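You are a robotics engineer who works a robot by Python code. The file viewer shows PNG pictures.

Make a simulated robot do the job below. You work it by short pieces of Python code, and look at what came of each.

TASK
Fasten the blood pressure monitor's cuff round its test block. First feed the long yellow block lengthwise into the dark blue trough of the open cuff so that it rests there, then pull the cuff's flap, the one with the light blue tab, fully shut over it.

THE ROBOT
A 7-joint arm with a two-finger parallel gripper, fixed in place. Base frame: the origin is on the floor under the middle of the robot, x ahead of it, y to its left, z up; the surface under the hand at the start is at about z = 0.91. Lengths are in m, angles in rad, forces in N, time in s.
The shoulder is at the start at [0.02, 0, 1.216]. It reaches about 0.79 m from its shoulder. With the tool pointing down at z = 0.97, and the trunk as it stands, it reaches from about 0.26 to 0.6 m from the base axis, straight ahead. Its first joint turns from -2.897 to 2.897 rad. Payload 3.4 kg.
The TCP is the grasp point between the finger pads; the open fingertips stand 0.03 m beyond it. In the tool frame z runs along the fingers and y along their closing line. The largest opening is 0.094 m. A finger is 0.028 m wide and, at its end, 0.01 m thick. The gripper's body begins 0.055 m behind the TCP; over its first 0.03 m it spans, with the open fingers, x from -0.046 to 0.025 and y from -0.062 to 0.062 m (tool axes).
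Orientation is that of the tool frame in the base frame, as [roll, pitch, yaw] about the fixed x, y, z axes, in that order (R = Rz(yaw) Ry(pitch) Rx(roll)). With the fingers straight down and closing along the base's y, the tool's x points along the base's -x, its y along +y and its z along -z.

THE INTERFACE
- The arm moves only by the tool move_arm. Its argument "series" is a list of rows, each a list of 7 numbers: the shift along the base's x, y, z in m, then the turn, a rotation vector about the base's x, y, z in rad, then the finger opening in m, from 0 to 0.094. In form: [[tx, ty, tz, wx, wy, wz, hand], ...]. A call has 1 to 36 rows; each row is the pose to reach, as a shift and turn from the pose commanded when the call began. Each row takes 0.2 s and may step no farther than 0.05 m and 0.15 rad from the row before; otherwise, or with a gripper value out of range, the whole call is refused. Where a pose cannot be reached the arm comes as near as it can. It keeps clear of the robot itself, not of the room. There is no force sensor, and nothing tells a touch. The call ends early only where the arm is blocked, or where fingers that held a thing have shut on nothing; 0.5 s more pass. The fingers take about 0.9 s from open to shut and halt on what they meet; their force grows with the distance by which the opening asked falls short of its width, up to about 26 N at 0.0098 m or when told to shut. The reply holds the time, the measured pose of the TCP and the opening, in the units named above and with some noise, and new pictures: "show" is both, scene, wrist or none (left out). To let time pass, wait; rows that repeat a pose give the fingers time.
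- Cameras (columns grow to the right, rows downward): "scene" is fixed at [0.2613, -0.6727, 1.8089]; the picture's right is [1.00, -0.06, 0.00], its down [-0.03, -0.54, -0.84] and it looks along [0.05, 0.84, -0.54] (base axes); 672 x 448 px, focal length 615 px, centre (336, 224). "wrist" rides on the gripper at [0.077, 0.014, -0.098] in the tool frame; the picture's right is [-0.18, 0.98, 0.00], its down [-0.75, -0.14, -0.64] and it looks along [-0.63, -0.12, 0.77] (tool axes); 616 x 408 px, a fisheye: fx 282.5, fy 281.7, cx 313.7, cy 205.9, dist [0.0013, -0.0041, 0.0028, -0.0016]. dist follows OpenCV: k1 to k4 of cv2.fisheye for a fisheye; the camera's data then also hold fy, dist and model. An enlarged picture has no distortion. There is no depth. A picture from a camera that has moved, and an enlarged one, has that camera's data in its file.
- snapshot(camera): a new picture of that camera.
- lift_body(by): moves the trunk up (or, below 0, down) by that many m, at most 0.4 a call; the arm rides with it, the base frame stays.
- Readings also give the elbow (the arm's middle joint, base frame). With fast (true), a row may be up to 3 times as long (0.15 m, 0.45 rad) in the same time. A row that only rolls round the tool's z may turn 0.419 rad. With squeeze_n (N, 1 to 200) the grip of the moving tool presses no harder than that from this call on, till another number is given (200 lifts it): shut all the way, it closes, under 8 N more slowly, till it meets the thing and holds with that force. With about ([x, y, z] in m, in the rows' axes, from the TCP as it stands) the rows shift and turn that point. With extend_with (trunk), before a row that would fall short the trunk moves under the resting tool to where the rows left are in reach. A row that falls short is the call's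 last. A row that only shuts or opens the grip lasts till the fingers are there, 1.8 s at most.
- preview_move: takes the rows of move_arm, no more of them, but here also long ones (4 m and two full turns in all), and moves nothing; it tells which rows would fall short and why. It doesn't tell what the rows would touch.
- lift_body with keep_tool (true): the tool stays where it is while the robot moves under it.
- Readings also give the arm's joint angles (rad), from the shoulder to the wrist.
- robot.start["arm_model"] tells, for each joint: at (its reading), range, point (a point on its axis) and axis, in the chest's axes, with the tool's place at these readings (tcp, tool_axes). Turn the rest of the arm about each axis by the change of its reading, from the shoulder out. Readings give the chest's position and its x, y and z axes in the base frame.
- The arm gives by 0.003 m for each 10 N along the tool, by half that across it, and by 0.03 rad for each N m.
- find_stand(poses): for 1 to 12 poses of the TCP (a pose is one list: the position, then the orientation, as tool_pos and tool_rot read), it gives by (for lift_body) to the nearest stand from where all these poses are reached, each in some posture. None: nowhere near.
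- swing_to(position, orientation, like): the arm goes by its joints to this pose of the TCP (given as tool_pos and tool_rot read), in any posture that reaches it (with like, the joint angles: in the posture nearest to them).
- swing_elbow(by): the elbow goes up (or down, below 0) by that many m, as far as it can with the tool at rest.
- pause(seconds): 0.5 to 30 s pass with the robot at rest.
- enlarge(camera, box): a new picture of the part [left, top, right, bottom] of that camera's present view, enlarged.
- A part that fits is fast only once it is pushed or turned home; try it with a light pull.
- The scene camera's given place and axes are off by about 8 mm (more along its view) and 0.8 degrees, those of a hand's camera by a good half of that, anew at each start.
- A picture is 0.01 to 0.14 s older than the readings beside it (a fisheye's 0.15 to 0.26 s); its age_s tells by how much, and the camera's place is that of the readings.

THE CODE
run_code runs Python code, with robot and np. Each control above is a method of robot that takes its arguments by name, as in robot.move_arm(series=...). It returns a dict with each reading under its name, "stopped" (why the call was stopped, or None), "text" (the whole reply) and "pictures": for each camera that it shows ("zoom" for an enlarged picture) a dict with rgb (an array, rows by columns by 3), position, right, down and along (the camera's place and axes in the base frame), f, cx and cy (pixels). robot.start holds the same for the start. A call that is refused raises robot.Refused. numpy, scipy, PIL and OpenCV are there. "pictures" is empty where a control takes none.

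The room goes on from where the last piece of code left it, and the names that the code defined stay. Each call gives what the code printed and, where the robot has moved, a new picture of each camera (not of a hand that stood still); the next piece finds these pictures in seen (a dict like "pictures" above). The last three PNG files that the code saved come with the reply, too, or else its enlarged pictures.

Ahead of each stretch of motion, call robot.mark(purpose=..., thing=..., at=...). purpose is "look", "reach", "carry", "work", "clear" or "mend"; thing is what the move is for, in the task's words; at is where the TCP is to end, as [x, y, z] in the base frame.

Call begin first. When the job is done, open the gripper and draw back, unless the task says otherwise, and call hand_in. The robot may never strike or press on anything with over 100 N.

Request:
begin()

```text
The code runs in /workdir/runs/start0.
clock: 0.0
tool_pos: [0.2273, 0.1692, 1.3643]
tool_rot: [-3.139, -0.001, -3.141]
opening: 0.0938
joint angles: [-0.654, -0.079, 0.01, 1.665, -0.056, 1.553, 0.721]
elbow: [0.0246, 0.0059, 1.5376]
trunk travel left (down, up): [-0.335, 0.051]
chest position: [0.0009, 0.0012, 1.2143]
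chest axes: [[1.0, 0.0002, -0.0006], [-0.0002, 1.0, -0.0011], [0.0006, 0.0011, 1.0]]
at 0 s; pictures: scene, wrist
```

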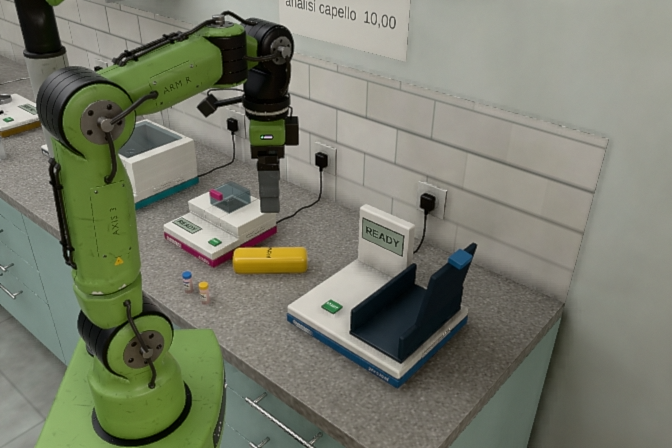

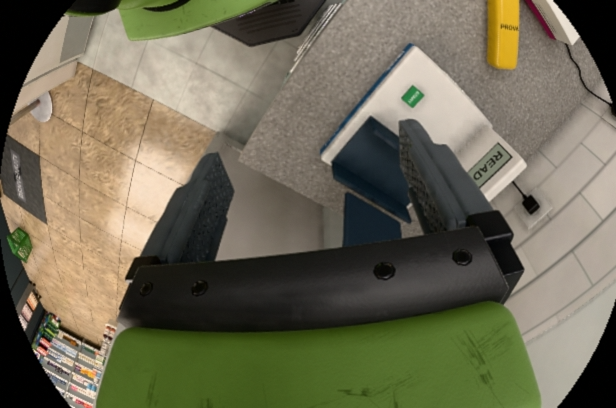

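```python
from PIL import Image
import json
s=robot.start
print({k:v for k,v in s.items() if k not in('pictures',)})
for k,p in s['pictures'].items():
    print(k,{a:b for a,b in p.items() if a!='rgb'})
z1=robot.enlarge(camera='scene',box=[280,190,500,400])
z2=robot.enlarge(camera='scene',box=[215,220,327,295])
z3=robot.enlarge(camera='scene',box=[335,230,495,375])
for z in (z1,z2,z3):
    p=z['pictures']['zoom'];print(p['rgb'].shape,{a:b for a,b in p.items() if a!='rgb'})
```

```text
{'stopped': None, 'text': 'clock: 0.0\ntool_pos: [0.2273, 0.1692, 1.3643]\ntool_rot: [-3.139, -0.001, -3.141]\nopening: 0.0938\njoint angles: [-0.654, -0.079, 0.01, 1.665, -0.056, 1.553, 0.721]\nelbow: [0.0246, 0.0059, 1.5376]\ntrunk travel left (down, up): [-0.335, 0.051]\nchest position: [0.0009, 0.0012, 1.2143]\nchest axes: [[1.0, 0.0002, -0.0006], [-0.0002, 1.0, -0.0011], [0.0006, 0.0011, 1.0]]', 'clock': 0.0, 'tool_pos': [0.2273, 0.1692, 1.3643], 'tool_rot': [-3.139, -0.001, -3.141], 'opening': 0.0938, 'joint angles': [-0.654, -0.079, 0.01, 1.665, -0.056, 1.553, 0.721], 'elbow': [0.0246, 0.0059, 1.5376], 'trunk travel left (down, up)': [-0.335, 0.051], 'chest position': [0.0009, 0.0012, 1.2143], 'chest axes': [[1.0, 0.0002, -0.0006], [-0.0002, 1.0, -0.0011], [0.0006, 0.0011, 1.0]], 'arm_model': {'at': [-0.65502, -0.07802, 0.00995, 1.66574, -0.05603, 1.55404, 0.721], 'range': [[-2.86234, 2.86234], [-1.46608, 2.05949], [-2.56563, 2.56563], [0.03491, 2.56563], [-1.46608, 1.46608], [-2.00713, 2.00713], [-3.00197, 3.00197]], 'point': [[0.0194, -0.0012, -0.1535], [0.0193, -0.0014, 0.0008], [0.0132, -0.0061, 0.097], [0.0262, 0.0042, 0.3244], [0.1724, 0.1188, 0.356], [0.2263, 0.1662, 0.3548], [0.2264, 0.1663, 0.2848]], 'axis': [[0.0006, 0.0011, -1.0], [-0.6092, 0.793, 0.0005], [-0.0624, -0.0486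, 0.9969], [-0.617, 0.7869, -0.0003], [-0.0122, -0.0099, -0.9999], [-0.6602, 0.7511, 0.0006], [0.0004, 0.0012, -1.0]], 'slides': [False, False, False, False, False, False, False], 'tcp': [0.2264, 0.1665, 0.1498], 'tool_axes': [[-1.0, -0.0001, -0.0004], [-0.0001, 1.0, 0.0012], [0.0004, 0.0012, -1.0]]}}
scene {'position': array([ 0.2613, -0.6727,  1.8089]), 'right': array([ 0.998 , -0.0635,  0.    ]), 'down': array([-0.0341, -0.5366, -0.8432]), 'along': array([ 0.0535,  0.8415, -0.5376]), 'f': 615.4, 'cx': 336.0, 'cy': 224.0, 'age_s': 0.117}
wrist {'position': array([0.1529, 0.1841, 1.4618]), 'right': array([ 0.1836,  0.983 , -0.0015]), 'down': array([ 0.7544, -0.1399,  0.6414]), 'along': array([ 0.6302, -0.1189, -0.7672]), 'f': 282.5, 'cx': 313.7, 'cy': 205.9, 'fy': 281.7, 'dist': array([ 0.0013, -0.0041,  0.0028, -0.0016]), 'model': 'fisheye', 'age_s': 0.232}
(448, 672, 3) {'position': array([ 0.2613, -0.6727,  1.8089]), 'right': array([ 0.998 , -0.0635,  0.    ]), 'down': array([-0.0341, -0.5366, -0.8432]), 'along': array([ 0.0535,  0.8415, -0.5376]), 'f': 1312.9, 'cx': 220.8, 'cy': 72.5, 'age_s': 0.117}
(448, 672, 3) {'position': array([ 0.2613, -0.6727,  1.8089]), 'right': array([ 0.998 , -0.0635,  0.    ]), 'down': array([-0.0341, -0.5366, -0.8432]), 'along': array([ 0.0535,  0.8415, -0.5376]), 'f': 3676.2, 'cx': 724.3, 'cy': 23.9, 'age_s': 0.117}
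(448, 672, 3) {'position': array([ 0.2613, -0.6727,  1.8089]), 'right': array([ 0.998 , -0.0635,  0.    ]), 'down': array([-0.0341, -0.5366, -0.8432]), 'along': array([ 0.0535,  0.8415, -0.5376]), 'f': 1901.5, 'cx': 91.9, 'cy': -18.5, 'age_s': 0.117}
at 0 s; pictures: 002_zoom.png, 003_zoom.png, 004_zoom.png
```

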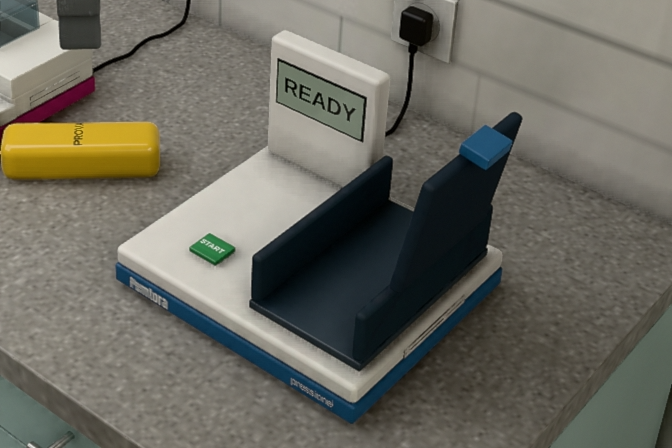

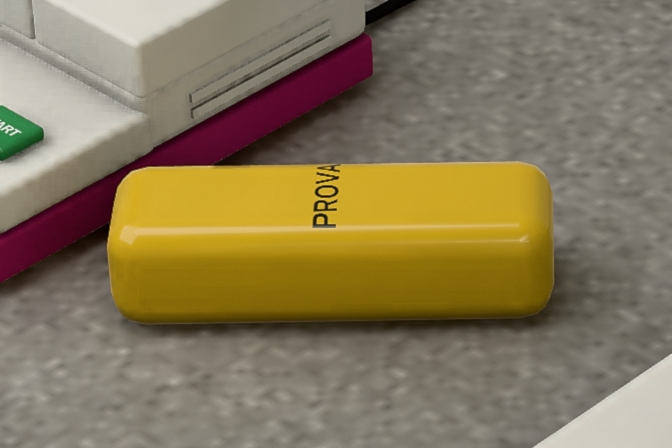

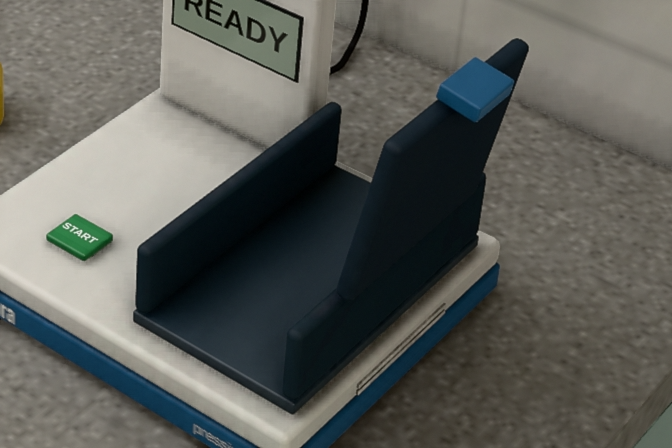

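```python
def gam(p,name,g=0.55):
    a=(255*(p['rgb']/255.)**g).astype(np.uint8)
    Image.fromarray(a).save(name)
z4=robot.enlarge(camera='scene',box=[395,235,507,310])['pictures']['zoom']
z5=robot.enlarge(camera='scene',box=[340,295,452,370])['pictures']['zoom']
w1=robot.enlarge(camera='wrist',box=[300,80,480,260])['pictures']['zoom']
gam(z4,'a.png');gam(z5,'b.png');gam(w1,'c.png',0.7)
for p in (z4,z5,w1):print({a:b for a,b in p.items() if a!='rgb'})
```

```text
{'position': array([ 0.2613, -0.6727,  1.8089]), 'right': array([ 0.998 , -0.0635,  0.    ]), 'down': array([-0.0341, -0.5366, -0.8432]), 'along': array([ 0.0535,  0.8415, -0.5376]), 'f': 3676.2, 'cx': -350.9, 'cy': -65.7, 'age_s': 0.117}
{'position': array([ 0.2613, -0.6727,  1.8089]), 'right': array([ 0.998 , -0.0635,  0.    ]), 'down': array([-0.0341, -0.5366, -0.8432]), 'along': array([ 0.0535,  0.8415, -0.5376]), 'f': 3676.2, 'cx': -22.4, 'cy': -424.1, 'age_s': 0.117}
{'position': array([0.1529, 0.1841, 1.4618]), 'right': array([ 0.1836,  0.983 , -0.0015]), 'down': array([ 0.7544, -0.1399,  0.6414]), 'along': array([ 0.6302, -0.1189, -0.7672]), 'f': 791.4, 'cx': 41.2, 'cy': 438.6, 'age_s': 0.232}
at 0 s; pictures: a.png, b.png, c.png
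```

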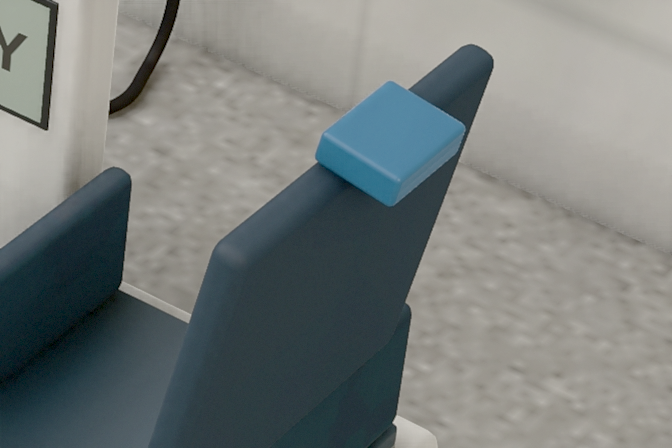

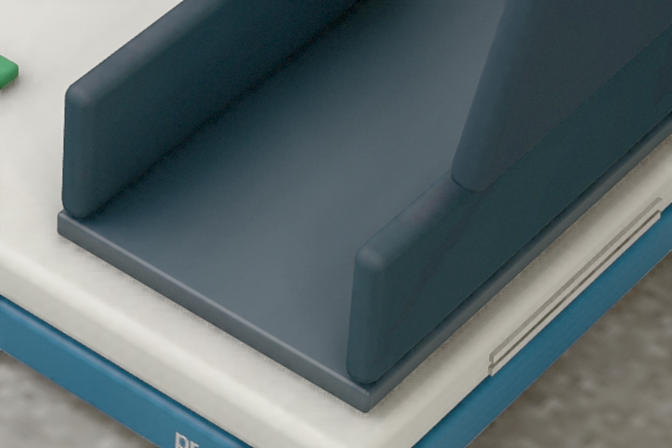

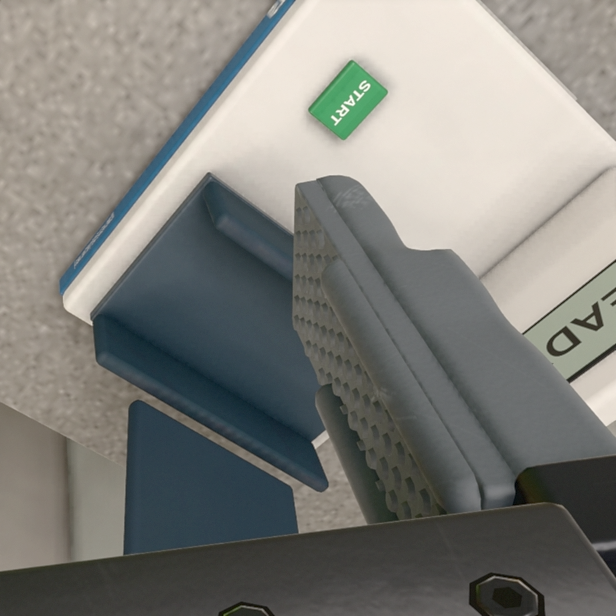

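```python
import cv2
from scipy.spatial.transform import Rotation as Rot
def ray(p,u,v):
    if p.get('model')=='fisheye':
        K=np.array([[p['f'],0,p['cx']],[0,p['fy'],p['cy']],[0,0,1]])
        x,y=cv2.fisheye.undistortPoints(np.array([[[u,v]]],float),K,np.array(p['dist']))[0,0]
    else:
        x=(u-p['cx'])/p['f'];y=(v-p['cy'])/p['f']
    d=x*np.array(p['right'])+y*np.array(p['down'])+np.array(p['along'])
    return np.array(p['position']),d/np.linalg.norm(d)
def onz(p,u,v,z):
    o,d=ray(p,u,v);return o+d*(z-o[2])/d[2]
def tri(*obs):
    A=np.zeros((3,3));b=np.zeros(3);rs=[ray(*o) for o in obs]
    for o,d in rs:
        M=np.eye(3)-np.outer(d,d);A+=M;b+=M@o
    X=np.linalg.solve(A,b)
    return X,[round(float(np.linalg.norm(np.cross(X-o,d))),4) for o,d in rs]
def proj(p,X):
    X=np.atleast_2d(X)-np.array(p['position'])
    c=np.stack([X@p['right'],X@p['down'],X@p['along']],1)
    if p.get('model')=='fisheye':
        r=np.hypot(c[:,0],c[:,1]);th=np.arctan2(r,c[:,2]);k=p['dist']
        td=th*(1+k[0]*th**2+k[1]*th**4+k[2]*th**6+k[3]*th**8)
        return np.stack([p['f']*td*c[:,0]/r+p['cx'],p['fy']*td*c[:,1]/r+p['cy']],1)
    return np.stack([p['f']*c[:,0]/c[:,2]+p['cx'],p['f']*c[:,1]/c[:,2]+p['cy']],1)
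np.set_printoptions(precision=4,suppress=True)
Z1,Z2,Z3=[z['pictures']['zoom'] for z in (z1,z2,z3)]
print('start',tri((Z3,80,234),(w1,349,100)))
print('floor FL',tri((z5,58,215),(w1,210,174)))
print('floor FR',tri((z5,367,395),(w1,91,316)))
print('wall R front top',tri((z5,368,255),(w1,103,356)))
print('wall L front top',tri((z5,78,90),(w1,222,222)))
print('wall R back top',tri((z4,405,305),(w1,323,486)))
print('base corner',tri((Z1,355,395),(w1,65,303)))
print('flap low',tri((z5,468,182),(w1,135,405)))
w2=robot.enlarge(camera='wrist',box=[450,0,570,100])['pictures']['zoom']
print({a:b for a,b in w2.items() if a!='rgb'})
for uv in [(117,281),(353,424),(502,293)]:print(onz(Z1,*uv,0.91))
for uv in [(120,322),(545,318)]:print(onz(Z2,*uv,0.91))
```

```text
start (array([0.3245, 0.3343, 0.9657]), [0.0086, 0.0086])
floor FL (array([0.3539, 0.2503, 0.9688]), [0.0081, 0.0081])
floor FR (array([0.4437, 0.1618, 0.9683]), [0.0073, 0.0073])
wall R front top (array([0.4416, 0.1673, 1.0234]), [0.0075, 0.0075])
wall L front top (array([0.3593, 0.2475, 1.0261]), [0.0082, 0.0082])
wall R back top (array([0.5898, 0.3141, 1.0226]), [0.007, 0.007])
base corner (array([0.4386, 0.1437, 0.9509]), [0.0084, 0.0084])
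flap low (array([0.4745, 0.1833, 1.0379]), [0.0077, 0.0077])
{'position': array([0.1529, 0.1841, 1.4618]), 'right': array([ 0.1836,  0.983 , -0.0015]), 'down': array([ 0.7544, -0.1399,  0.6414]), 'along': array([ 0.6302, -0.1189, -0.7672]), 'f': 359.5, 'cx': -155.2, 'cy': 770.9, 'age_s': 0.232}
[0.22   0.3464 0.91  ]
[0.4319 0.1415 0.91  ]
[0.6074 0.3037 0.91  ]
[0.0932 0.5265 0.91  ]
[0.2644 0.5183 0.91  ]
at 0 s; pictures: 008_zoom.png
```

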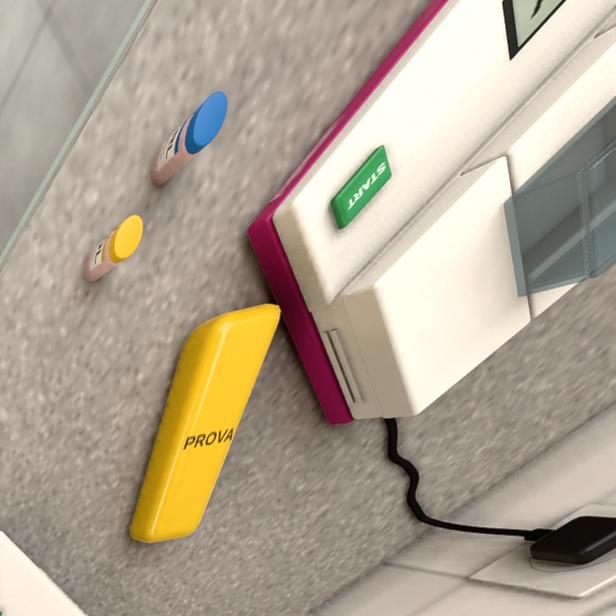

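```python
from PIL import ImageDraw
def Rm(r):return Rot.from_euler('xyz',r).as_matrix()
def draw(p,pts,name,g=0.6,lines=(),scale=1):
    im=Image.fromarray((255*(p['rgb']/255.)**g).astype(np.uint8))
    if scale!=1: im=im.resize((im.width*scale,im.height*scale),Image.BICUBIC)
    d=ImageDraw.Draw(im)
    if len(pts):
        for u,v in proj(p,np.array(pts))*scale:d.ellipse([u-2,v-2,u+2,v+2],outline='red')
    for a,b in lines:
        q=proj(p,np.linspace(a,b,12))*scale;d.line([tuple(x) for x in q],fill='red')
    im.save(name)
g0=robot.enlarge(camera='scene',box=[212,145,324,220])['pictures']['zoom']
P0=np.array(s['tool_pos']);R0=Rm(s['tool_rot'])
tips=[P0+R0@np.array([x,y,0.03]) for x in(-.014,.014) for y in(-.057,-.047,.047,.057)]
draw(g0,tips,'a.png')
draw(s['pictures']['wrist'],tips,'b.png',scale=2)
g1=robot.enlarge(camera='scene',box=[150,20,400,220])['pictures']['zoom']
draw(g1,tips+[s['pictures']['wrist']['position']],'c.png')
```

```text
at 0 s; pictures: a.png, b.png, c.png
```

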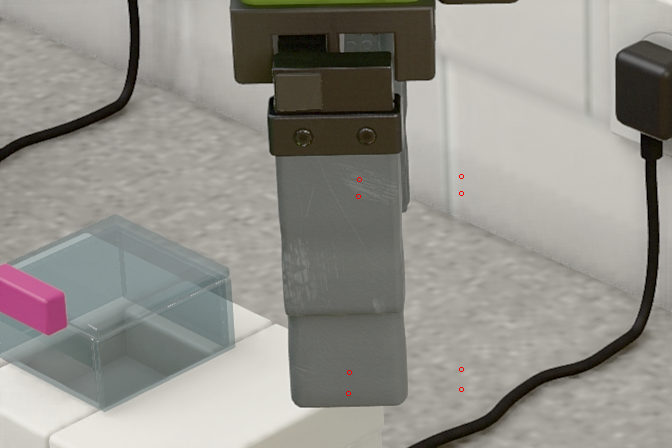

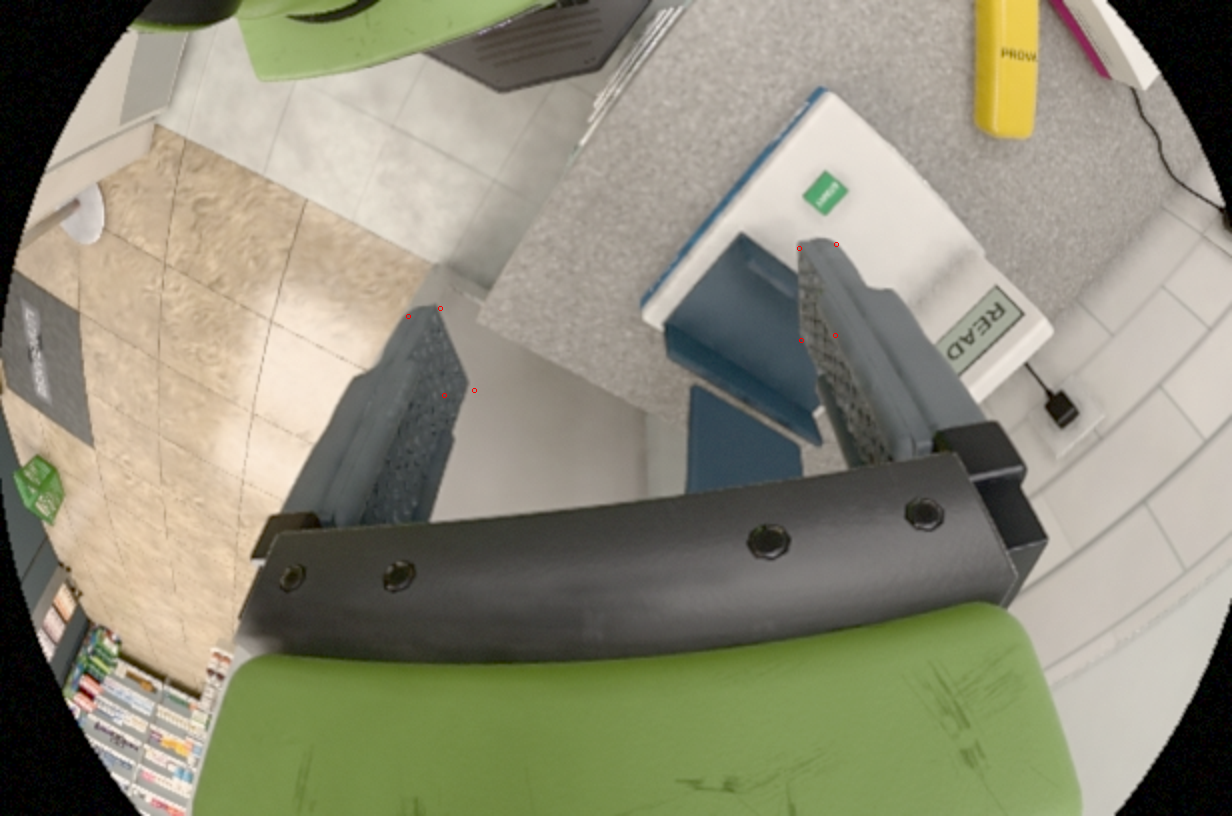

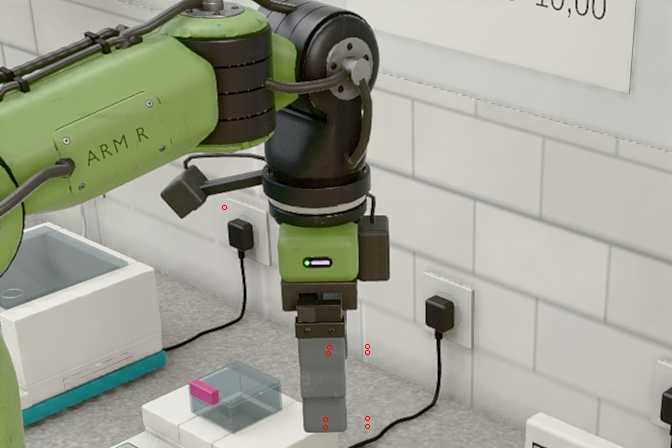

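```python
o,d=ray(g0,349,405); tgt=P0+R0@np.array([0,-.057,.03]); t=(tgt-o)/np.linalg.norm(tgt-o)
Cs=Rot.from_rotvec(np.cross(d,t)).as_matrix(); Ts=np.zeros(3)
def S(p):
    q=dict(p)
    for k in('right','down','along'):q[k]=Cs@np.array(p[k])
    q['position']=np.array(p['position'])+Ts
    return q
print('start',tri((S(Z3),80,234),(w1,349,100)))
print('floor FL',tri((S(z5),58,215),(w1,210,174)))
print('floor FR',tri((S(z5),367,395),(w1,91,316)))
print('wall R front top',tri((S(z5),368,255),(w1,103,356)))
print('wall L front top',tri((S(z5),78,90),(w1,222,222)))
print('wall R back top',tri((S(z4),405,305),(w1,323,486)))
print('base corner',tri((S(Z1),355,395),(w1,65,303)))
print('flap low',tri((S(z5),468,182),(w1,135,405)))
print('P',tri((S(Z2),324,226),(w2,185,444)))
print('A',tri((S(Z2),329,165),(w2,232,436)))
for uv in [(120,322),(545,318)]:print(onz(S(Z2),*uv,0.91))
for uv in [(117,281),(353,424),(502,293)]:print(onz(S(Z1),*uv,0.91))
w3=robot.enlarge(camera='wrist',box=[470,0,545,75])['pictures']['zoom']
z6=robot.enlarge(camera='scene',box=[155,175,335,310])['pictures']['zoom']
```

```text
start (array([0.3365, 0.3403, 0.9594]), [0.001, 0.001])
floor FL (array([0.3653, 0.2541, 0.9639]), [0.0009, 0.0009])
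floor FR (array([0.4556, 0.164 , 0.9636]), [0.0009, 0.0009])
wall R front top (array([0.4537, 0.1696, 1.0187]), [0.0003, 0.0003])
wall L front top (array([0.371 , 0.2515, 1.0208]), [0.0004, 0.0004])
wall R back top (array([0.6088, 0.3212, 1.0133]), [0.0003, 0.0003])
base corner (array([0.4502, 0.1456, 0.9465]), [0.0002, 0.0002])
flap low (array([0.4876, 0.186 , 1.0325]), [0.0001, 0.0001])
P (array([0.1987, 0.5405, 0.949 ]), [0.0011, 0.0011])
A (array([0.2005, 0.5881, 0.9462]), [0.0004, 0.0004])
[0.1156 0.5345 0.91  ]
[0.2872 0.5257 0.91  ]
[0.2404 0.3527 0.91  ]
[0.4504 0.1454 0.91  ]
[0.6296 0.3079 0.91  ]
at 0 s; pictures: 011_zoom.png, 012_zoom.png
```

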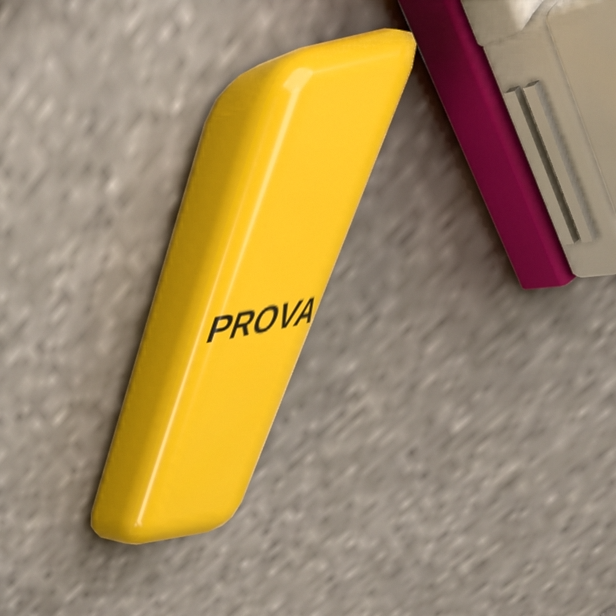

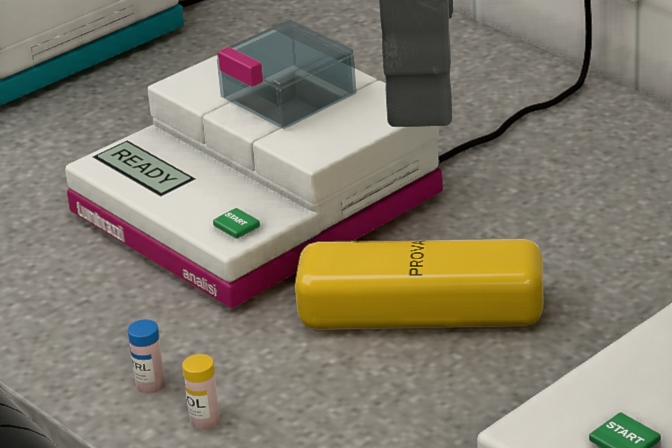

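```python
from scipy.optimize import least_squares
def ymask(p):
    h=cv2.cvtColor(p['rgb'],cv2.COLOR_RGB2HSV)
    m=((h[...,0]>15)&(h[...,0]<35)&(h[...,1]>150)&(h[...,2]>40)).astype(np.uint8)
    cs,_=cv2.findContours(m,cv2.RETR_EXTERNAL,cv2.CHAIN_APPROX_NONE)
    c=max(cs,key=cv2.contourArea)
    return c[:,0,:].astype(float)
def planes(p,n=48):
    c=ymask(p);out=[]
    for a in np.linspace(0,2*np.pi,n,endpoint=False):
        d=np.array([np.cos(a),np.sin(a)]);h=(c@d).max()+0.5
        k=(h-d@[p['cx'],p['cy']])/p['f']
        N=d[0]*p['right']+d[1]*p['down']-k*p['along'];out.append((p['position'],N/np.linalg.norm(N)))
    return out
def resb(x,pl,zb=None):
    cx,cy,cz,yaw,L,W,H,r=x
    R=Rm([0,0,yaw]);h=np.array([L,W,H])/2-r
    return [ (np.array([cx,cy,cz])-o)@N+np.abs(N@R)@h+r for o,N in pl]
pl=planes(S(Z2),96)+planes(w3,96)
f=least_squares(resb,[.2,.55,.93,0,.18,.05,.05,.01],args=(pl,));print(f.x,np.std(f.fun))
# flap
a=np.array([np.cos(np.radians(45)),np.sin(np.radians(45)),0]);b=np.array([-a[1],a[0],0])
O=np.array([0.4556,0.164,0])
def loc(X):return np.array([(X-O)@a,(X-O)@b,X[2]])
def ona(p,u,v,aa):
    o,d=ray(p,u,v);return o+d*(aa-(o-O)@a)/(d@a)
for X in ([0.3653,0.2541,0.9639],[0.4537,0.1696,1.0187],[0.371,0.2515,1.0208],[0.6088,0.3212,1.0133],[0.4876,0.186,1.0325]):print(loc(np.array(X)))
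print('flap top front',loc(ona(S(z4),228,250,0.04)))
print('flap low front',loc(ona(S(z5),468,182,0.04)))
for aa in(.16,.17,.18):print('flap top back',loc(ona(S(z4),478,52,aa)))
for uv in [(322,135),(400,180),(392,205),(316,160)]:print('tab',loc(ona(S(z4),*uv,0.087)))
for uv in [(390,82),(465,127)]:print('tab',loc(ona(S(z4),*uv,0.127)))
for z in(1.0187,):print(loc(onz(S(z4),405,305,z)),loc(onz(S(z4),118,172,z)),loc(onz(S(z5),78,90,z)),loc(onz(S(z5),368,255,z)))
```

```text
[ 0.2007  0.5662  0.9223 -0.0417  0.1821  0.0654  0.0456  0.0145] 0.0010191786570624332
[-0.0001  0.1276  0.9639]
[0.0026 0.0053 1.0187]
[0.0021 0.1217 1.0208]
[0.2195 0.0028 1.0133]
[ 0.0382 -0.0071  1.0325]
flap top front [ 0.04   -0.0254  1.1546]
flap low front [ 0.04   -0.006   1.0305]
flap top back [ 0.16   -0.0378  1.1691]
flap top back [ 0.17   -0.0331  1.1619]
flap top back [ 0.18   -0.0284  1.1547]
tab [ 0.087  -0.0264  1.1713]
tab [ 0.087  -0.0537  1.1677]
tab [ 0.087  -0.0522  1.1579]
tab [ 0.087  -0.0255  1.1616]
tab [ 0.127  -0.026   1.1696]
tab [ 0.127  -0.0528  1.1652]
[ 0.2136 -0.0001  1.0187] [0.2129 0.1198 1.0187] [0.0046 0.1232 1.0187] [0.003  0.0052 1.0187]
at 0 s; pictures: none, as the robot has not moved
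```

```python
def toolx(p,u,v,P,R,x=0.014):
    o,d=ray(p,u,v);o=R.T@(o-P);d=R.T@d;return o+d*(x-o[0])/d[0]
for uv in [(297,184),(318,179),(355,180),(385,212),(408,248),(452,250),(485,290),(530,350),(616,455),(480,510),(515,470)]:print(uv,toolx(w1,*uv,P0,R0))
W0=s['pictures']['wrist'];S0=S(s['pictures']['scene'])
for uv in [(218,152),(206,154),(190,182),(176,189),(160,215),(143,256)]:print(uv,toolx(W0,*uv,P0,R0))
print('counter edge',[loc(onz(S0,*uv,0.905)) for uv in[(350,446),(226,345),(0,167),(562,303)]],loc(np.zeros(3)))
print('platform corner',tri((S0,211,330),(W0,130,40)))
def down(yaw):return Rm([np.pi,0,np.pi+yaw])
def eul(R):return list(Rot.from_matrix(R).as_euler('xyz'))
def glob(aa,bb,z):return O+aa*a+bb*b+np.array([0,0,z])
poses=[[0.2,0.566,0.94]+eul(down(-.04)),[0.2,0.566,1.1]+eul(down(-.04)),list(glob(.107,.064,1.0))+eul(down(np.pi/4)),list(glob(-.1,.064,1.02))+eul(down(np.pi/4))]
print(robot.find_stand(poses=poses)['text'])
for yaw in(-np.pi/4,3*np.pi/4):
  for t0,t1 in[(100,0),(60,-40),(45,-20),(0,0)]:
    ps=[list(glob(.107,-.05,1.175))+eul(Rot.from_rotvec(a*np.radians(t0)).as_matrix()@down(yaw)),list(glob(.107,.13,1.075))+eul(Rot.from_rotvec(a*np.radians(t1)).as_matrix()@down(yaw))]
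    print(yaw,t0,t1,robot.find_stand(poses=poses+ps)['text'])
```

```text
(297, 184) [0.014  0.0479 0.0339]
(318, 179) [0.014  0.0516 0.0344]
(355, 180) [0.014  0.0568 0.0315]
(385, 212) [0.014  0.0575 0.0186]
(408, 248) [0.014  0.0568 0.0067]
(452, 250) [0.014  0.0619 0.0042]
(485, 290) [ 0.014   0.0617 -0.007 ]
(530, 350) [ 0.014   0.061  -0.0207]
(616, 455) [ 0.014   0.0607 -0.0391]
(480, 510) [ 0.014  0.046 -0.044]
(515, 470) [ 0.014   0.0512 -0.0394]
(218, 152) [ 0.014  -0.0496  0.0338]
(206, 154) [ 0.014  -0.0576  0.0348]
(190, 182) [ 0.014  -0.0572  0.0075]
(176, 189) [ 0.014  -0.064   0.0037]
(160, 215) [ 0.014  -0.0647 -0.0151]
(143, 256) [ 0.014  -0.0621 -0.039 ]
counter edge [array([-0.1753, -0.0209,  0.905 ]), array([-0.1511,  0.3353,  0.905 ]), array([-0.0889,  1.4974,  0.905 ]), array([ 0.445 , -0.1396,  0.905 ])] [-0.4381  0.2062  0.    ]
platform corner (array([0.1306, 0.0078, 1.204 ]), [0.0066, 0.0066])
by: None
-0.7853981633974483 100 0 by: None
-0.7853981633974483 60 -40 by: None
-0.7853981633974483 45 -20 by: None
-0.7853981633974483 0 0 by: None
2.356194490192345 100 0 by: None
2.356194490192345 60 -40 by: None
2.356194490192345 45 -20 by: None
2.356194490192345 0 0 by: None
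at 0 s; pictures: scene, wrist
```

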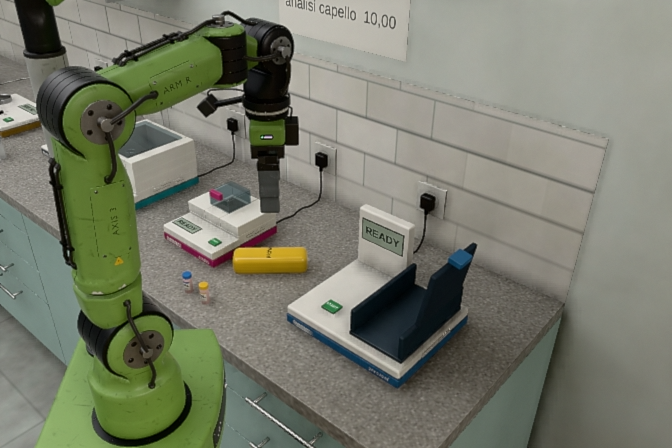

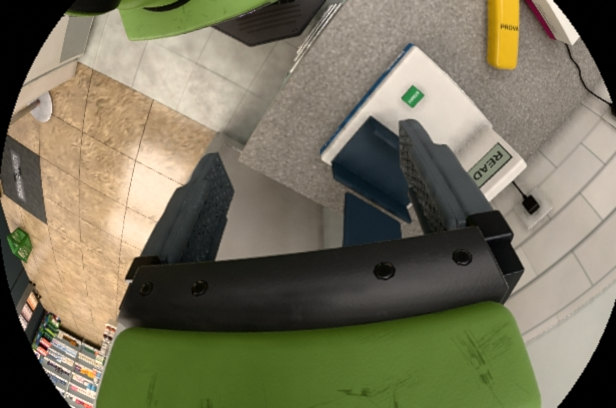

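```python
for p in poses:print(np.array(p),robot.find_stand(poses=[p])['text'])
am=s['arm_model'];q0=np.array(am['at']);rng=np.array(am['range']);chest0=np.array(s['chest position'])
def fk(q,dz=0,allp=False):
    R=np.eye(3);t=np.zeros(3);pts=[]
    for i in range(7):
        ax=np.array(am['axis'][i]);ax/=np.linalg.norm(ax);pt=np.array(am['point'][i])
        pts.append(R@pt+t+chest0+[0,0,dz])
        Ri=Rot.from_rotvec(ax*(q[i]-q0[i])).as_matrix()
        t=t+R@(pt-Ri@pt);R=R@Ri
    P=R@np.array(am['tcp'])+t+chest0+[0,0,dz];Rt=R@np.array(am['tool_axes']).T
    return (P,Rt,pts) if allp else (P,Rt)
def ik(P,R,dz=0,qi=None):
    qi=q0 if qi is None else np.clip(qi,rng[:,0]+1e-4,rng[:,1]-1e-4)
    def r(q):
        p,Rt=fk(q,dz);return np.r_[p-P,0.3*Rot.from_matrix(Rt@R.T).as_rotvec(),0.002*(q-qi)]
    f=least_squares(r,qi,bounds=(rng[:,0],rng[:,1]));return f.x,np.linalg.norm(f.fun[:6])
for dz in(0,-.05,-.1,-.15,-.2):
    for p in poses:print(dz,*ik(np.array(p[:3]),Rm(p[3:]),dz))
```

```text
[0.2    0.566  0.94   3.1416 0.     3.1016] by: None
[0.2    0.566  1.1    3.1416 0.     3.1016] by: None
[ 0.486   0.2849  1.     -3.1416  0.     -2.3562] by: 0.0
[ 0.3396  0.1385  1.02   -3.1416  0.     -2.3562] by: 0.0
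0 [-1.2634  1.5815  0.0008  0.2453  0.0023  1.2929  1.3013] 0.012454623528762884
0 [-1.2633  1.3118  0.0003  0.2446  0.0018  1.5591  1.3017] 0.01464605251859456
0 [-0.578   1.1772 -0.1652  0.9374 -0.29    1.014  -0.0231] 4.2987378220908084e-05
0 [-0.4938  0.6511 -0.1298  2.1169 -0.0835  0.3777 -0.3642] 4.525140352208581e-05
-0.05 [-1.2635  1.4962  0.0008  0.2472  0.0031  1.382   1.3006] 0.009302678391750202
-0.05 [-1.2632  1.2297  0.0002  0.2429  0.0011  1.6283  1.3023] 0.02259518936900841
-0.05 [-0.5693  1.0927 -0.1509  0.9206 -0.3066  1.1155 -0.0089] 4.604046594902371e-05
-0.05 [-0.5043  0.5168 -0.1411  2.0951 -0.0797  0.5337 -0.3632] 3.967164650944172e-05
-0.1 [-1.2634  1.4117  0.0005  0.247   0.0029  1.4661  1.3008] 0.009642540432098577
-0.1 [-1.2631  1.1493  0.0002  0.2419  0.0007  1.6894  1.3027] 0.033888608164930514
-0.1 [-0.552   1.031  -0.1171  0.8538 -0.3168  1.2457  0.0075] 5.8087144746454895e-05
-0.1 [-0.52    0.4001 -0.158   2.0428 -0.0792  0.7027 -0.3597] 3.4122661202259526e-05
-0.15 [-1.2633  1.3284  0.0003  0.245   0.002   1.5444  1.3016] 0.013466031133275363
-0.15 [-1.2631  1.0713  0.0002  0.2413  0.0004  1.7423  1.3029] 0.04839591185817108
-0.15 [-0.5292  0.9996 -0.056   0.7257 -0.2962  1.4112  0.0062] 9.010760176257363e-05
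-0.15 [-0.54    0.3055 -0.1799  1.9609 -0.0831  0.8792 -0.353 ] 2.9356524852745607e-05
-0.2 [-1.2632  1.2461  0.0002  0.2432  0.0012  1.6151  1.3022] 0.020734384758473185
-0.2 [-1.263   0.9962  0.0002  0.2409  0.0003  1.787   1.3031] 0.06594644232860906
-0.2 [-0.5223  1.0251  0.0139  0.479  -0.1836  1.6395 -0.0725] 0.00023937605845007873
-0.2 [-0.5656  0.2361 -0.2109  1.85   -0.0985  1.0596 -0.3389] 2.6740118368843466e-05
at 0 s; pictures: scene, wrist
```

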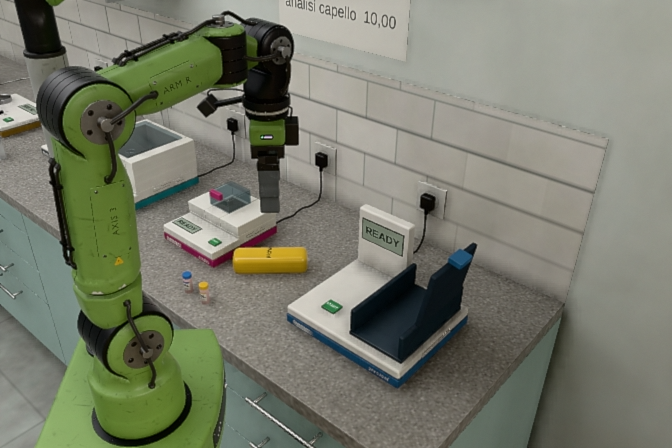

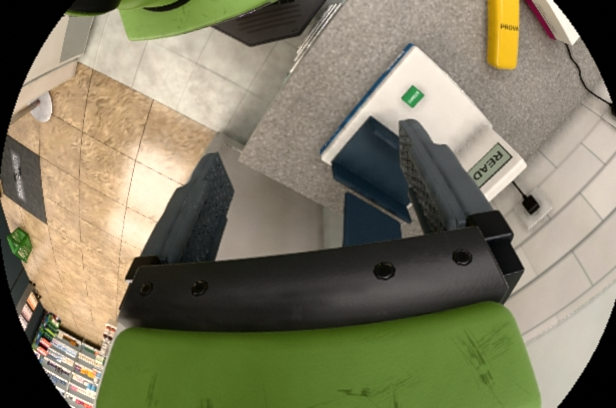

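```python
from scipy.interpolate import CubicSpline,PchipInterpolator
from scipy.spatial.transform import Slerp
cur=dict(P=P0.copy(),R=R0.copy(),g=0.094)
def rv(ax,deg):return Rot.from_rotvec(np.array(ax,float)*np.radians(deg)).as_matrix()
def dense(wps,blend=0.04):
    Ps=[cur['P']]+[np.array(w[0],float) for w in wps];Rs=[cur['R']]+[w[1] for w in wps];gs=[cur['g']]+[w[2] for w in wps]
    L=[max(np.linalg.norm(Ps[i+1]-Ps[i]),Rot.from_matrix(Rs[i+1]@Rs[i].T).magnitude()/3,1e-4) for i in range(len(wps))]
    t=np.r_[0,np.cumsum(L)];n=max(int(t[-1]/0.001),10);u=np.linspace(0,t[-1],n)
    D=np.c_[np.stack([np.interp(u,t,np.array(Ps)[:,k]) for k in range(3)],1)-cur['P'],(Slerp(t,Rot.from_matrix(Rs))(u)*Rot.from_matrix(cur['R']).inv()).as_rotvec(),np.interp(u,t,gs)]
    k=int(blend/0.001);E=D.copy()
    for i in range(n):
        h=min(k,i,n-1-i);E[i]=D[i-h:i+h+1].mean(0)
    return E
def rows(wps,step=0.042,blend=0.03,acc=0.016):
    E=dense(wps,blend);d=np.diff(E,axis=0)
    t=np.r_[0,np.cumsum(np.maximum(np.maximum(np.linalg.norm(d[:,:3],axis=1),np.linalg.norm(d[:,3:6],axis=1)/3),1e-7))]
    for n in range(1,200):
        v=np.minimum(step,acc*np.minimum(np.arange(1,n+1),np.arange(n,0,-1)*0.75))
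        if v.sum()>=t[-1]:break
    u=np.cumsum(v)/v.sum()*t[-1]
    out=np.stack([np.interp(u,t,E[:,k]) for k in range(7)],1);out[:,6]=np.clip(out[:,6],0,0.094)
    return out
log=[]
def go(rw,**kw):
    rw=np.array(rw);r=robot.move_arm(series=rw.tolist(),**kw)
    cur['P']=cur['P']+rw[-1,:3];cur['R']=Rot.from_rotvec(rw[-1,3:6]).as_matrix()@cur['R'];cur['g']=rw[-1,6]
    print(r['text']);print('stopped',r['stopped'],'err',np.array(r['tool_pos'])-cur['P'],Rot.from_matrix(Rm(r['tool_rot'])@cur['R'].T).as_rotvec())
    log.append(r);return r
Rg=rv([0,0,1],-2.4)@rv([1,0,0],6)@rv([0,1,0],-16)@down(0)
G=np.array([0.195,0.566,0.94]);PG=G-0.11*Rg[:,2]
print(ik(G,Rg),ik(PG,Rg))
rw=rows([(PG,Rg,.094),(G,Rg,.094)]);print(len(rw));print(robot.preview_move(series=rw.tolist())['text'])
Rp=rv([0,0,1],45)@rv([0,1,0],-16)@down(0)
q=None
for aa in(-.1,0,.1):
    q,e=ik(glob(aa,.064,1.01),Rp,0,q);print(aa,q,e)
Re=rv([0,0,1],45)@rv([0,1,0],-45)@down(0)
H=glob(.107,-.005,1.03)
for th in(0,25,50,75,100):
    Rr=rv(a,th);P=H+Rr@(0.13*b+[0,0,.035]-0.015*a);q,e=ik(P,Rr@Re,0,q);print(th,P,q,e)
```

```text
(array([-1.4255,  1.4055, -0.1152,  0.7066,  0.2397,  0.8822,  1.2739]), np.float64(8.596303621035702e-05)) (array([-1.4911,  1.1163, -0.1005,  0.9401,  0.3081,  0.9405,  1.2462]), np.float64(4.6690962456704986e-05))
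17
every row is in reach
-0.1 [-0.3582  0.6366 -0.0725  2.3353 -0.1702 -0.0767 -0.472 ] 7.348915394408394e-05
0 [-0.4489  0.7643 -0.0263  1.9333 -0.1147  0.181  -0.3174] 1.68000579019398e-05
0.1 [-0.502   0.9634  0.0087  1.4263 -0.077   0.4829 -0.2343] 2.553152612949345e-05
0 [0.4323 0.3174 1.065 ] [-0.533   0.7391  0.07    1.9891 -0.1141 -0.3531 -0.216 ] 3.326672769069292e-05
25 [0.4513 0.2984 1.1167] [-0.1986  0.7297  0.1377  1.849  -0.5608 -0.0373 -0.1694] 1.7242468928482696e-05
50 [0.4841 0.2656 1.1521] [ 0.0961  0.9136  0.2795  1.5618 -0.8894  0.2618  0.0853] 2.4111719993910476e-05
75 [0.5243 0.2254 1.1646] [ 0.3134  1.2808  0.6062  1.1418 -1.0404  0.5859  0.4484] 4.963275503034965e-05
100 [0.5645 0.1852 1.1519] [ 0.3591  1.7483  1.3015  0.7273 -0.7623  1.113   0.5659] 0.00010191734587664393
at 0 s; pictures: scene, wrist
```

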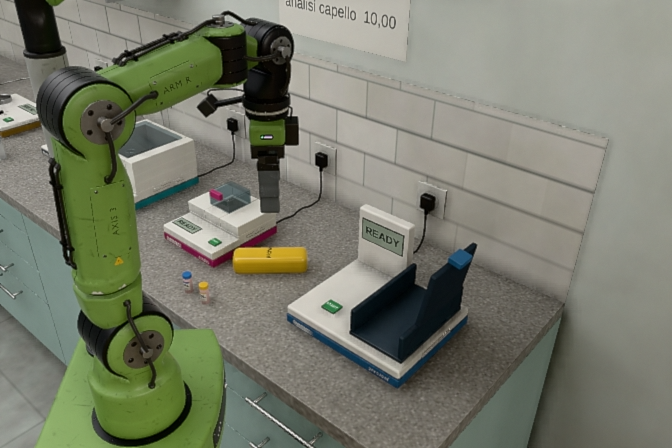

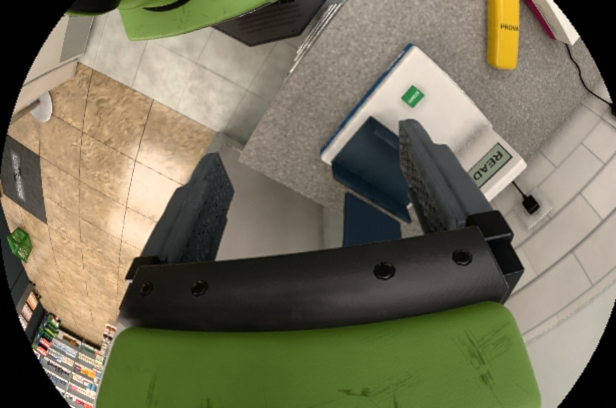

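```python
robot.mark(purpose='reach',thing='long yellow block',at=G.tolist())
r1=go(rows([(G-0.19*Rg[:,2],Rg,.094),(PG,Rg,.094)],blend=0.06))
```

```text
clock: 4.2
tool_pos: [0.1636, 0.5568, 1.0465]
tool_rot: [3.03, 0.277, 3.073]
opening: 0.0938
joint angles: [-1.442, 1.122, 0.129, 0.906, 0.644, 0.887, 0.993]
elbow: [0.056, 0.3014, 1.324]
joints allow a turn about the tool's z of: [2.443, -5.411]
trunk travel left (down, up): [-0.335, 0.051]
chest position: [-0.0002, 0.0029, 1.2148]
chest axes: [[1.0, 0.0, -0.0004], [0.0, 1.0, -0.0026], [0.0004, 0.0026, 1.0]]
stopped None err [-0.0006  0.0006  0.0013] [0.0026 0.0005 0.004 ]
at 4 s; pictures: scene, wrist
```

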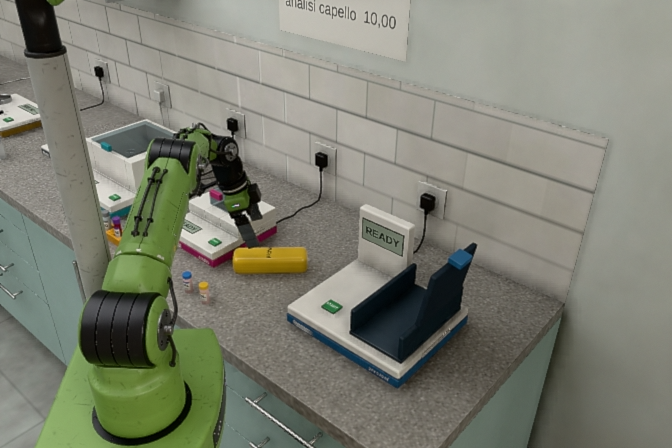

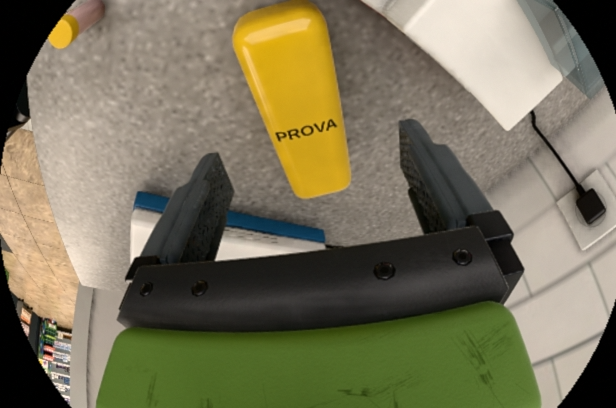

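```python
W1=seen['wrist'];P1=np.array(r1['tool_pos']);R1=Rm(r1['tool_rot'])
w4=robot.enlarge(camera='wrist',box=[180,0,420,215])['pictures']['zoom']
g2=robot.enlarge(camera='scene',box=[200,195,312,280])['pictures']['zoom']
def tipsat(P,R,g=0.094):return [P+R@np.array([x,y,0.03]) for x in(-.014,.014) for y in(-g/2-.01,-g/2,g/2,g/2+.01)]
draw(S(g2),tipsat(P1,R1),'a.png');draw(w4,[],'b.png',g=1)
for pl in (planes(S(Z2),96)+planes(w3,96)+planes(w4,96),planes(S(Z2),96)+planes(w4,96),planes(w3,96)+planes(w4,96)):
    f=least_squares(resb,[.2,.55,.93,0,.18,.05,.05,.01],args=(pl,),loss='soft_l1',f_scale=.001);print(f.x,np.std(f.fun))
```

```text
[ 0.2009  0.5584  0.9304 -0.0293  0.178   0.0594  0.0526  0.014 ] 0.0016082037077884063
[ 0.2025  0.5579  0.9291 -0.03    0.1792  0.0607  0.0499  0.0138] 0.000944952583375513
[ 0.1996  0.5582  0.9326 -0.0285  0.1773  0.0582  0.0516  0.0127] 0.0008433281340211021
at 4 s; pictures: a.png, b.png
```

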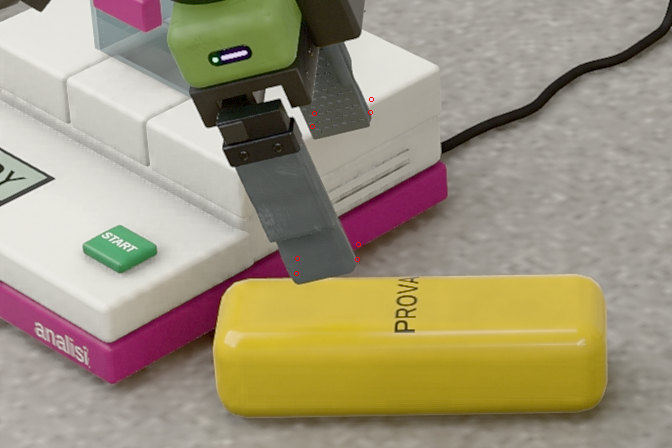

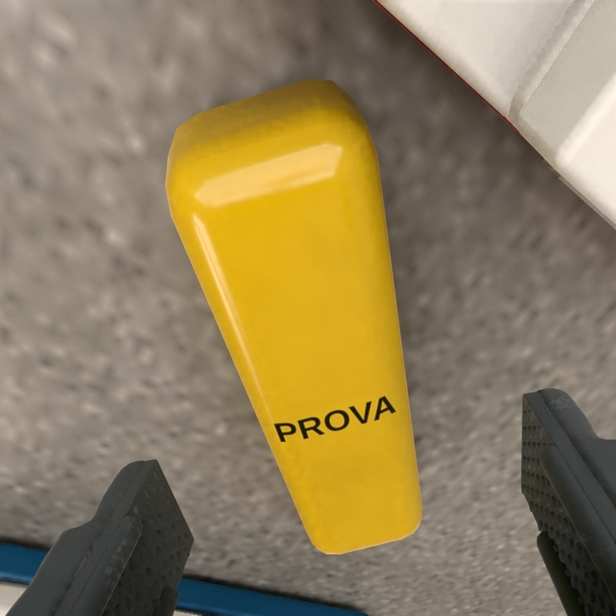

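```python
Rg=rv([0,0,1],-1.7)@rv([1,0,0],2.5)@rv([0,1,0],-16)@down(0)
G=np.array([0.195,0.5575,0.952])
rw=rows([(G-0.05*Rg[:,2],Rg,.094),(G,Rg,.094)],step=0.03,acc=0.012,blend=0.02)
t=robot.preview_move(series=rw.tolist())['text'];print(t)
if 'every row' in t:
    rw=np.r_[rw,[np.r_[rw[-1,:6],0.0]]]
    robot.mark(purpose='reach',thing='long yellow block',at=G.tolist())
    r2=go(rw)
```

```text
every row is in reach
clock: 7.2
tool_pos: [0.1941, 0.5561, 0.9516]
tool_rot: [3.093, 0.277, 3.096]
opening: 0.0645
joint angles: [-1.414, 1.396, 0.044, 0.661, 0.543, 0.929, 0.997]
elbow: [0.0688, 0.3188, 1.2375]
joints allow a turn about the tool's z of: [2.269, -5.061]
trunk travel left (down, up): [-0.335, 0.051]
chest position: [0.0, 0.0033, 1.2148]
chest axes: [[1.0, 0.0, -0.0006], [0.0, 1.0, -0.003], [0.0006, 0.003, 1.0]]
stopped None err [-0.0009 -0.0014 -0.0004] [ 0.0032  0.0018 -0.0025]
at 7 s; pictures: scene, wrist
```

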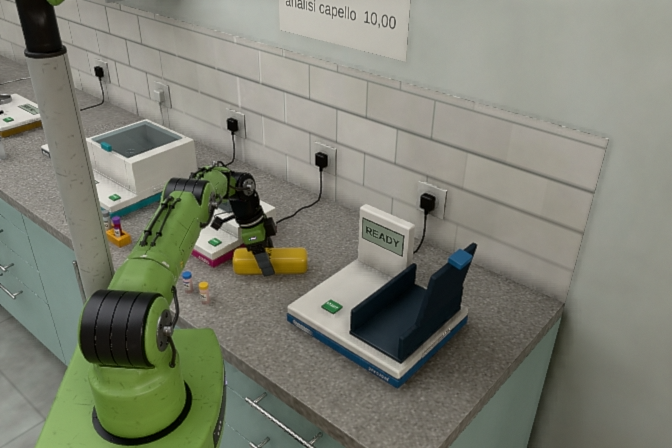

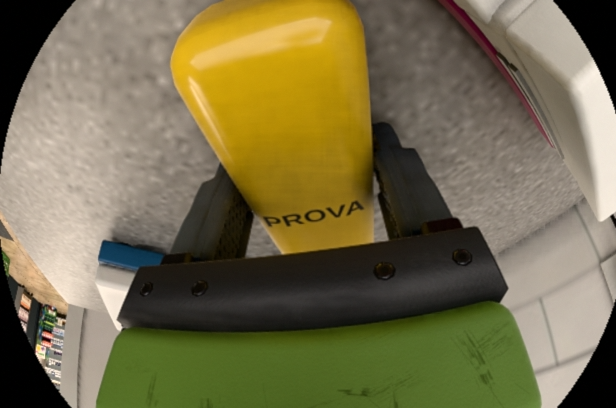

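```python
W2=seen['wrist'];P2=np.array(r2['tool_pos']);R2=Rm(r2['tool_rot'])
w5=robot.enlarge(camera='wrist',box=[140,0,480,270])['pictures']['zoom']
g3=robot.enlarge(camera='scene',box=[215,215,327,290])['pictures']['zoom']
g4=robot.enlarge(camera='scene',box=[190,265,330,360])['pictures']['zoom']
g5=robot.enlarge(camera='scene',box=[270,330,440,443])['pictures']['zoom']
X0,Y0,RES=-0.05,-0.05,0.001
gx,gy=np.meshgrid(np.arange(800)*RES+X0,np.arange(900)*RES+Y0)
def rect(p,z):
    X=np.stack([gx.ravel(),gy.ravel(),np.full(gx.size,z)],1)
    uv=proj(p,X).reshape(*gx.shape,2).astype(np.float32)
    im=cv2.remap(p['rgb'],uv[...,0],uv[...,1],cv2.INTER_CUBIC)
    if p.get('model')!='fisheye':im[(((X-p['position'])@p['along'])<0).reshape(gx.shape)]=0
    return im
ims=[rect(p,0.905) for p in (S0,W0,W1,W2)]
Image.fromarray(np.vstack([np.hstack(ims[:2])[::-1],np.hstack(ims[2:])[::-1]])).save('a.png')
draw(w5,tipsat(P2,R2,.0645),'b.png',g=.7);draw(S(g3),tipsat(P2,R2,.0645),'c.png')
```

```text
at 7 s; pictures: a.png, b.png, c.png
```

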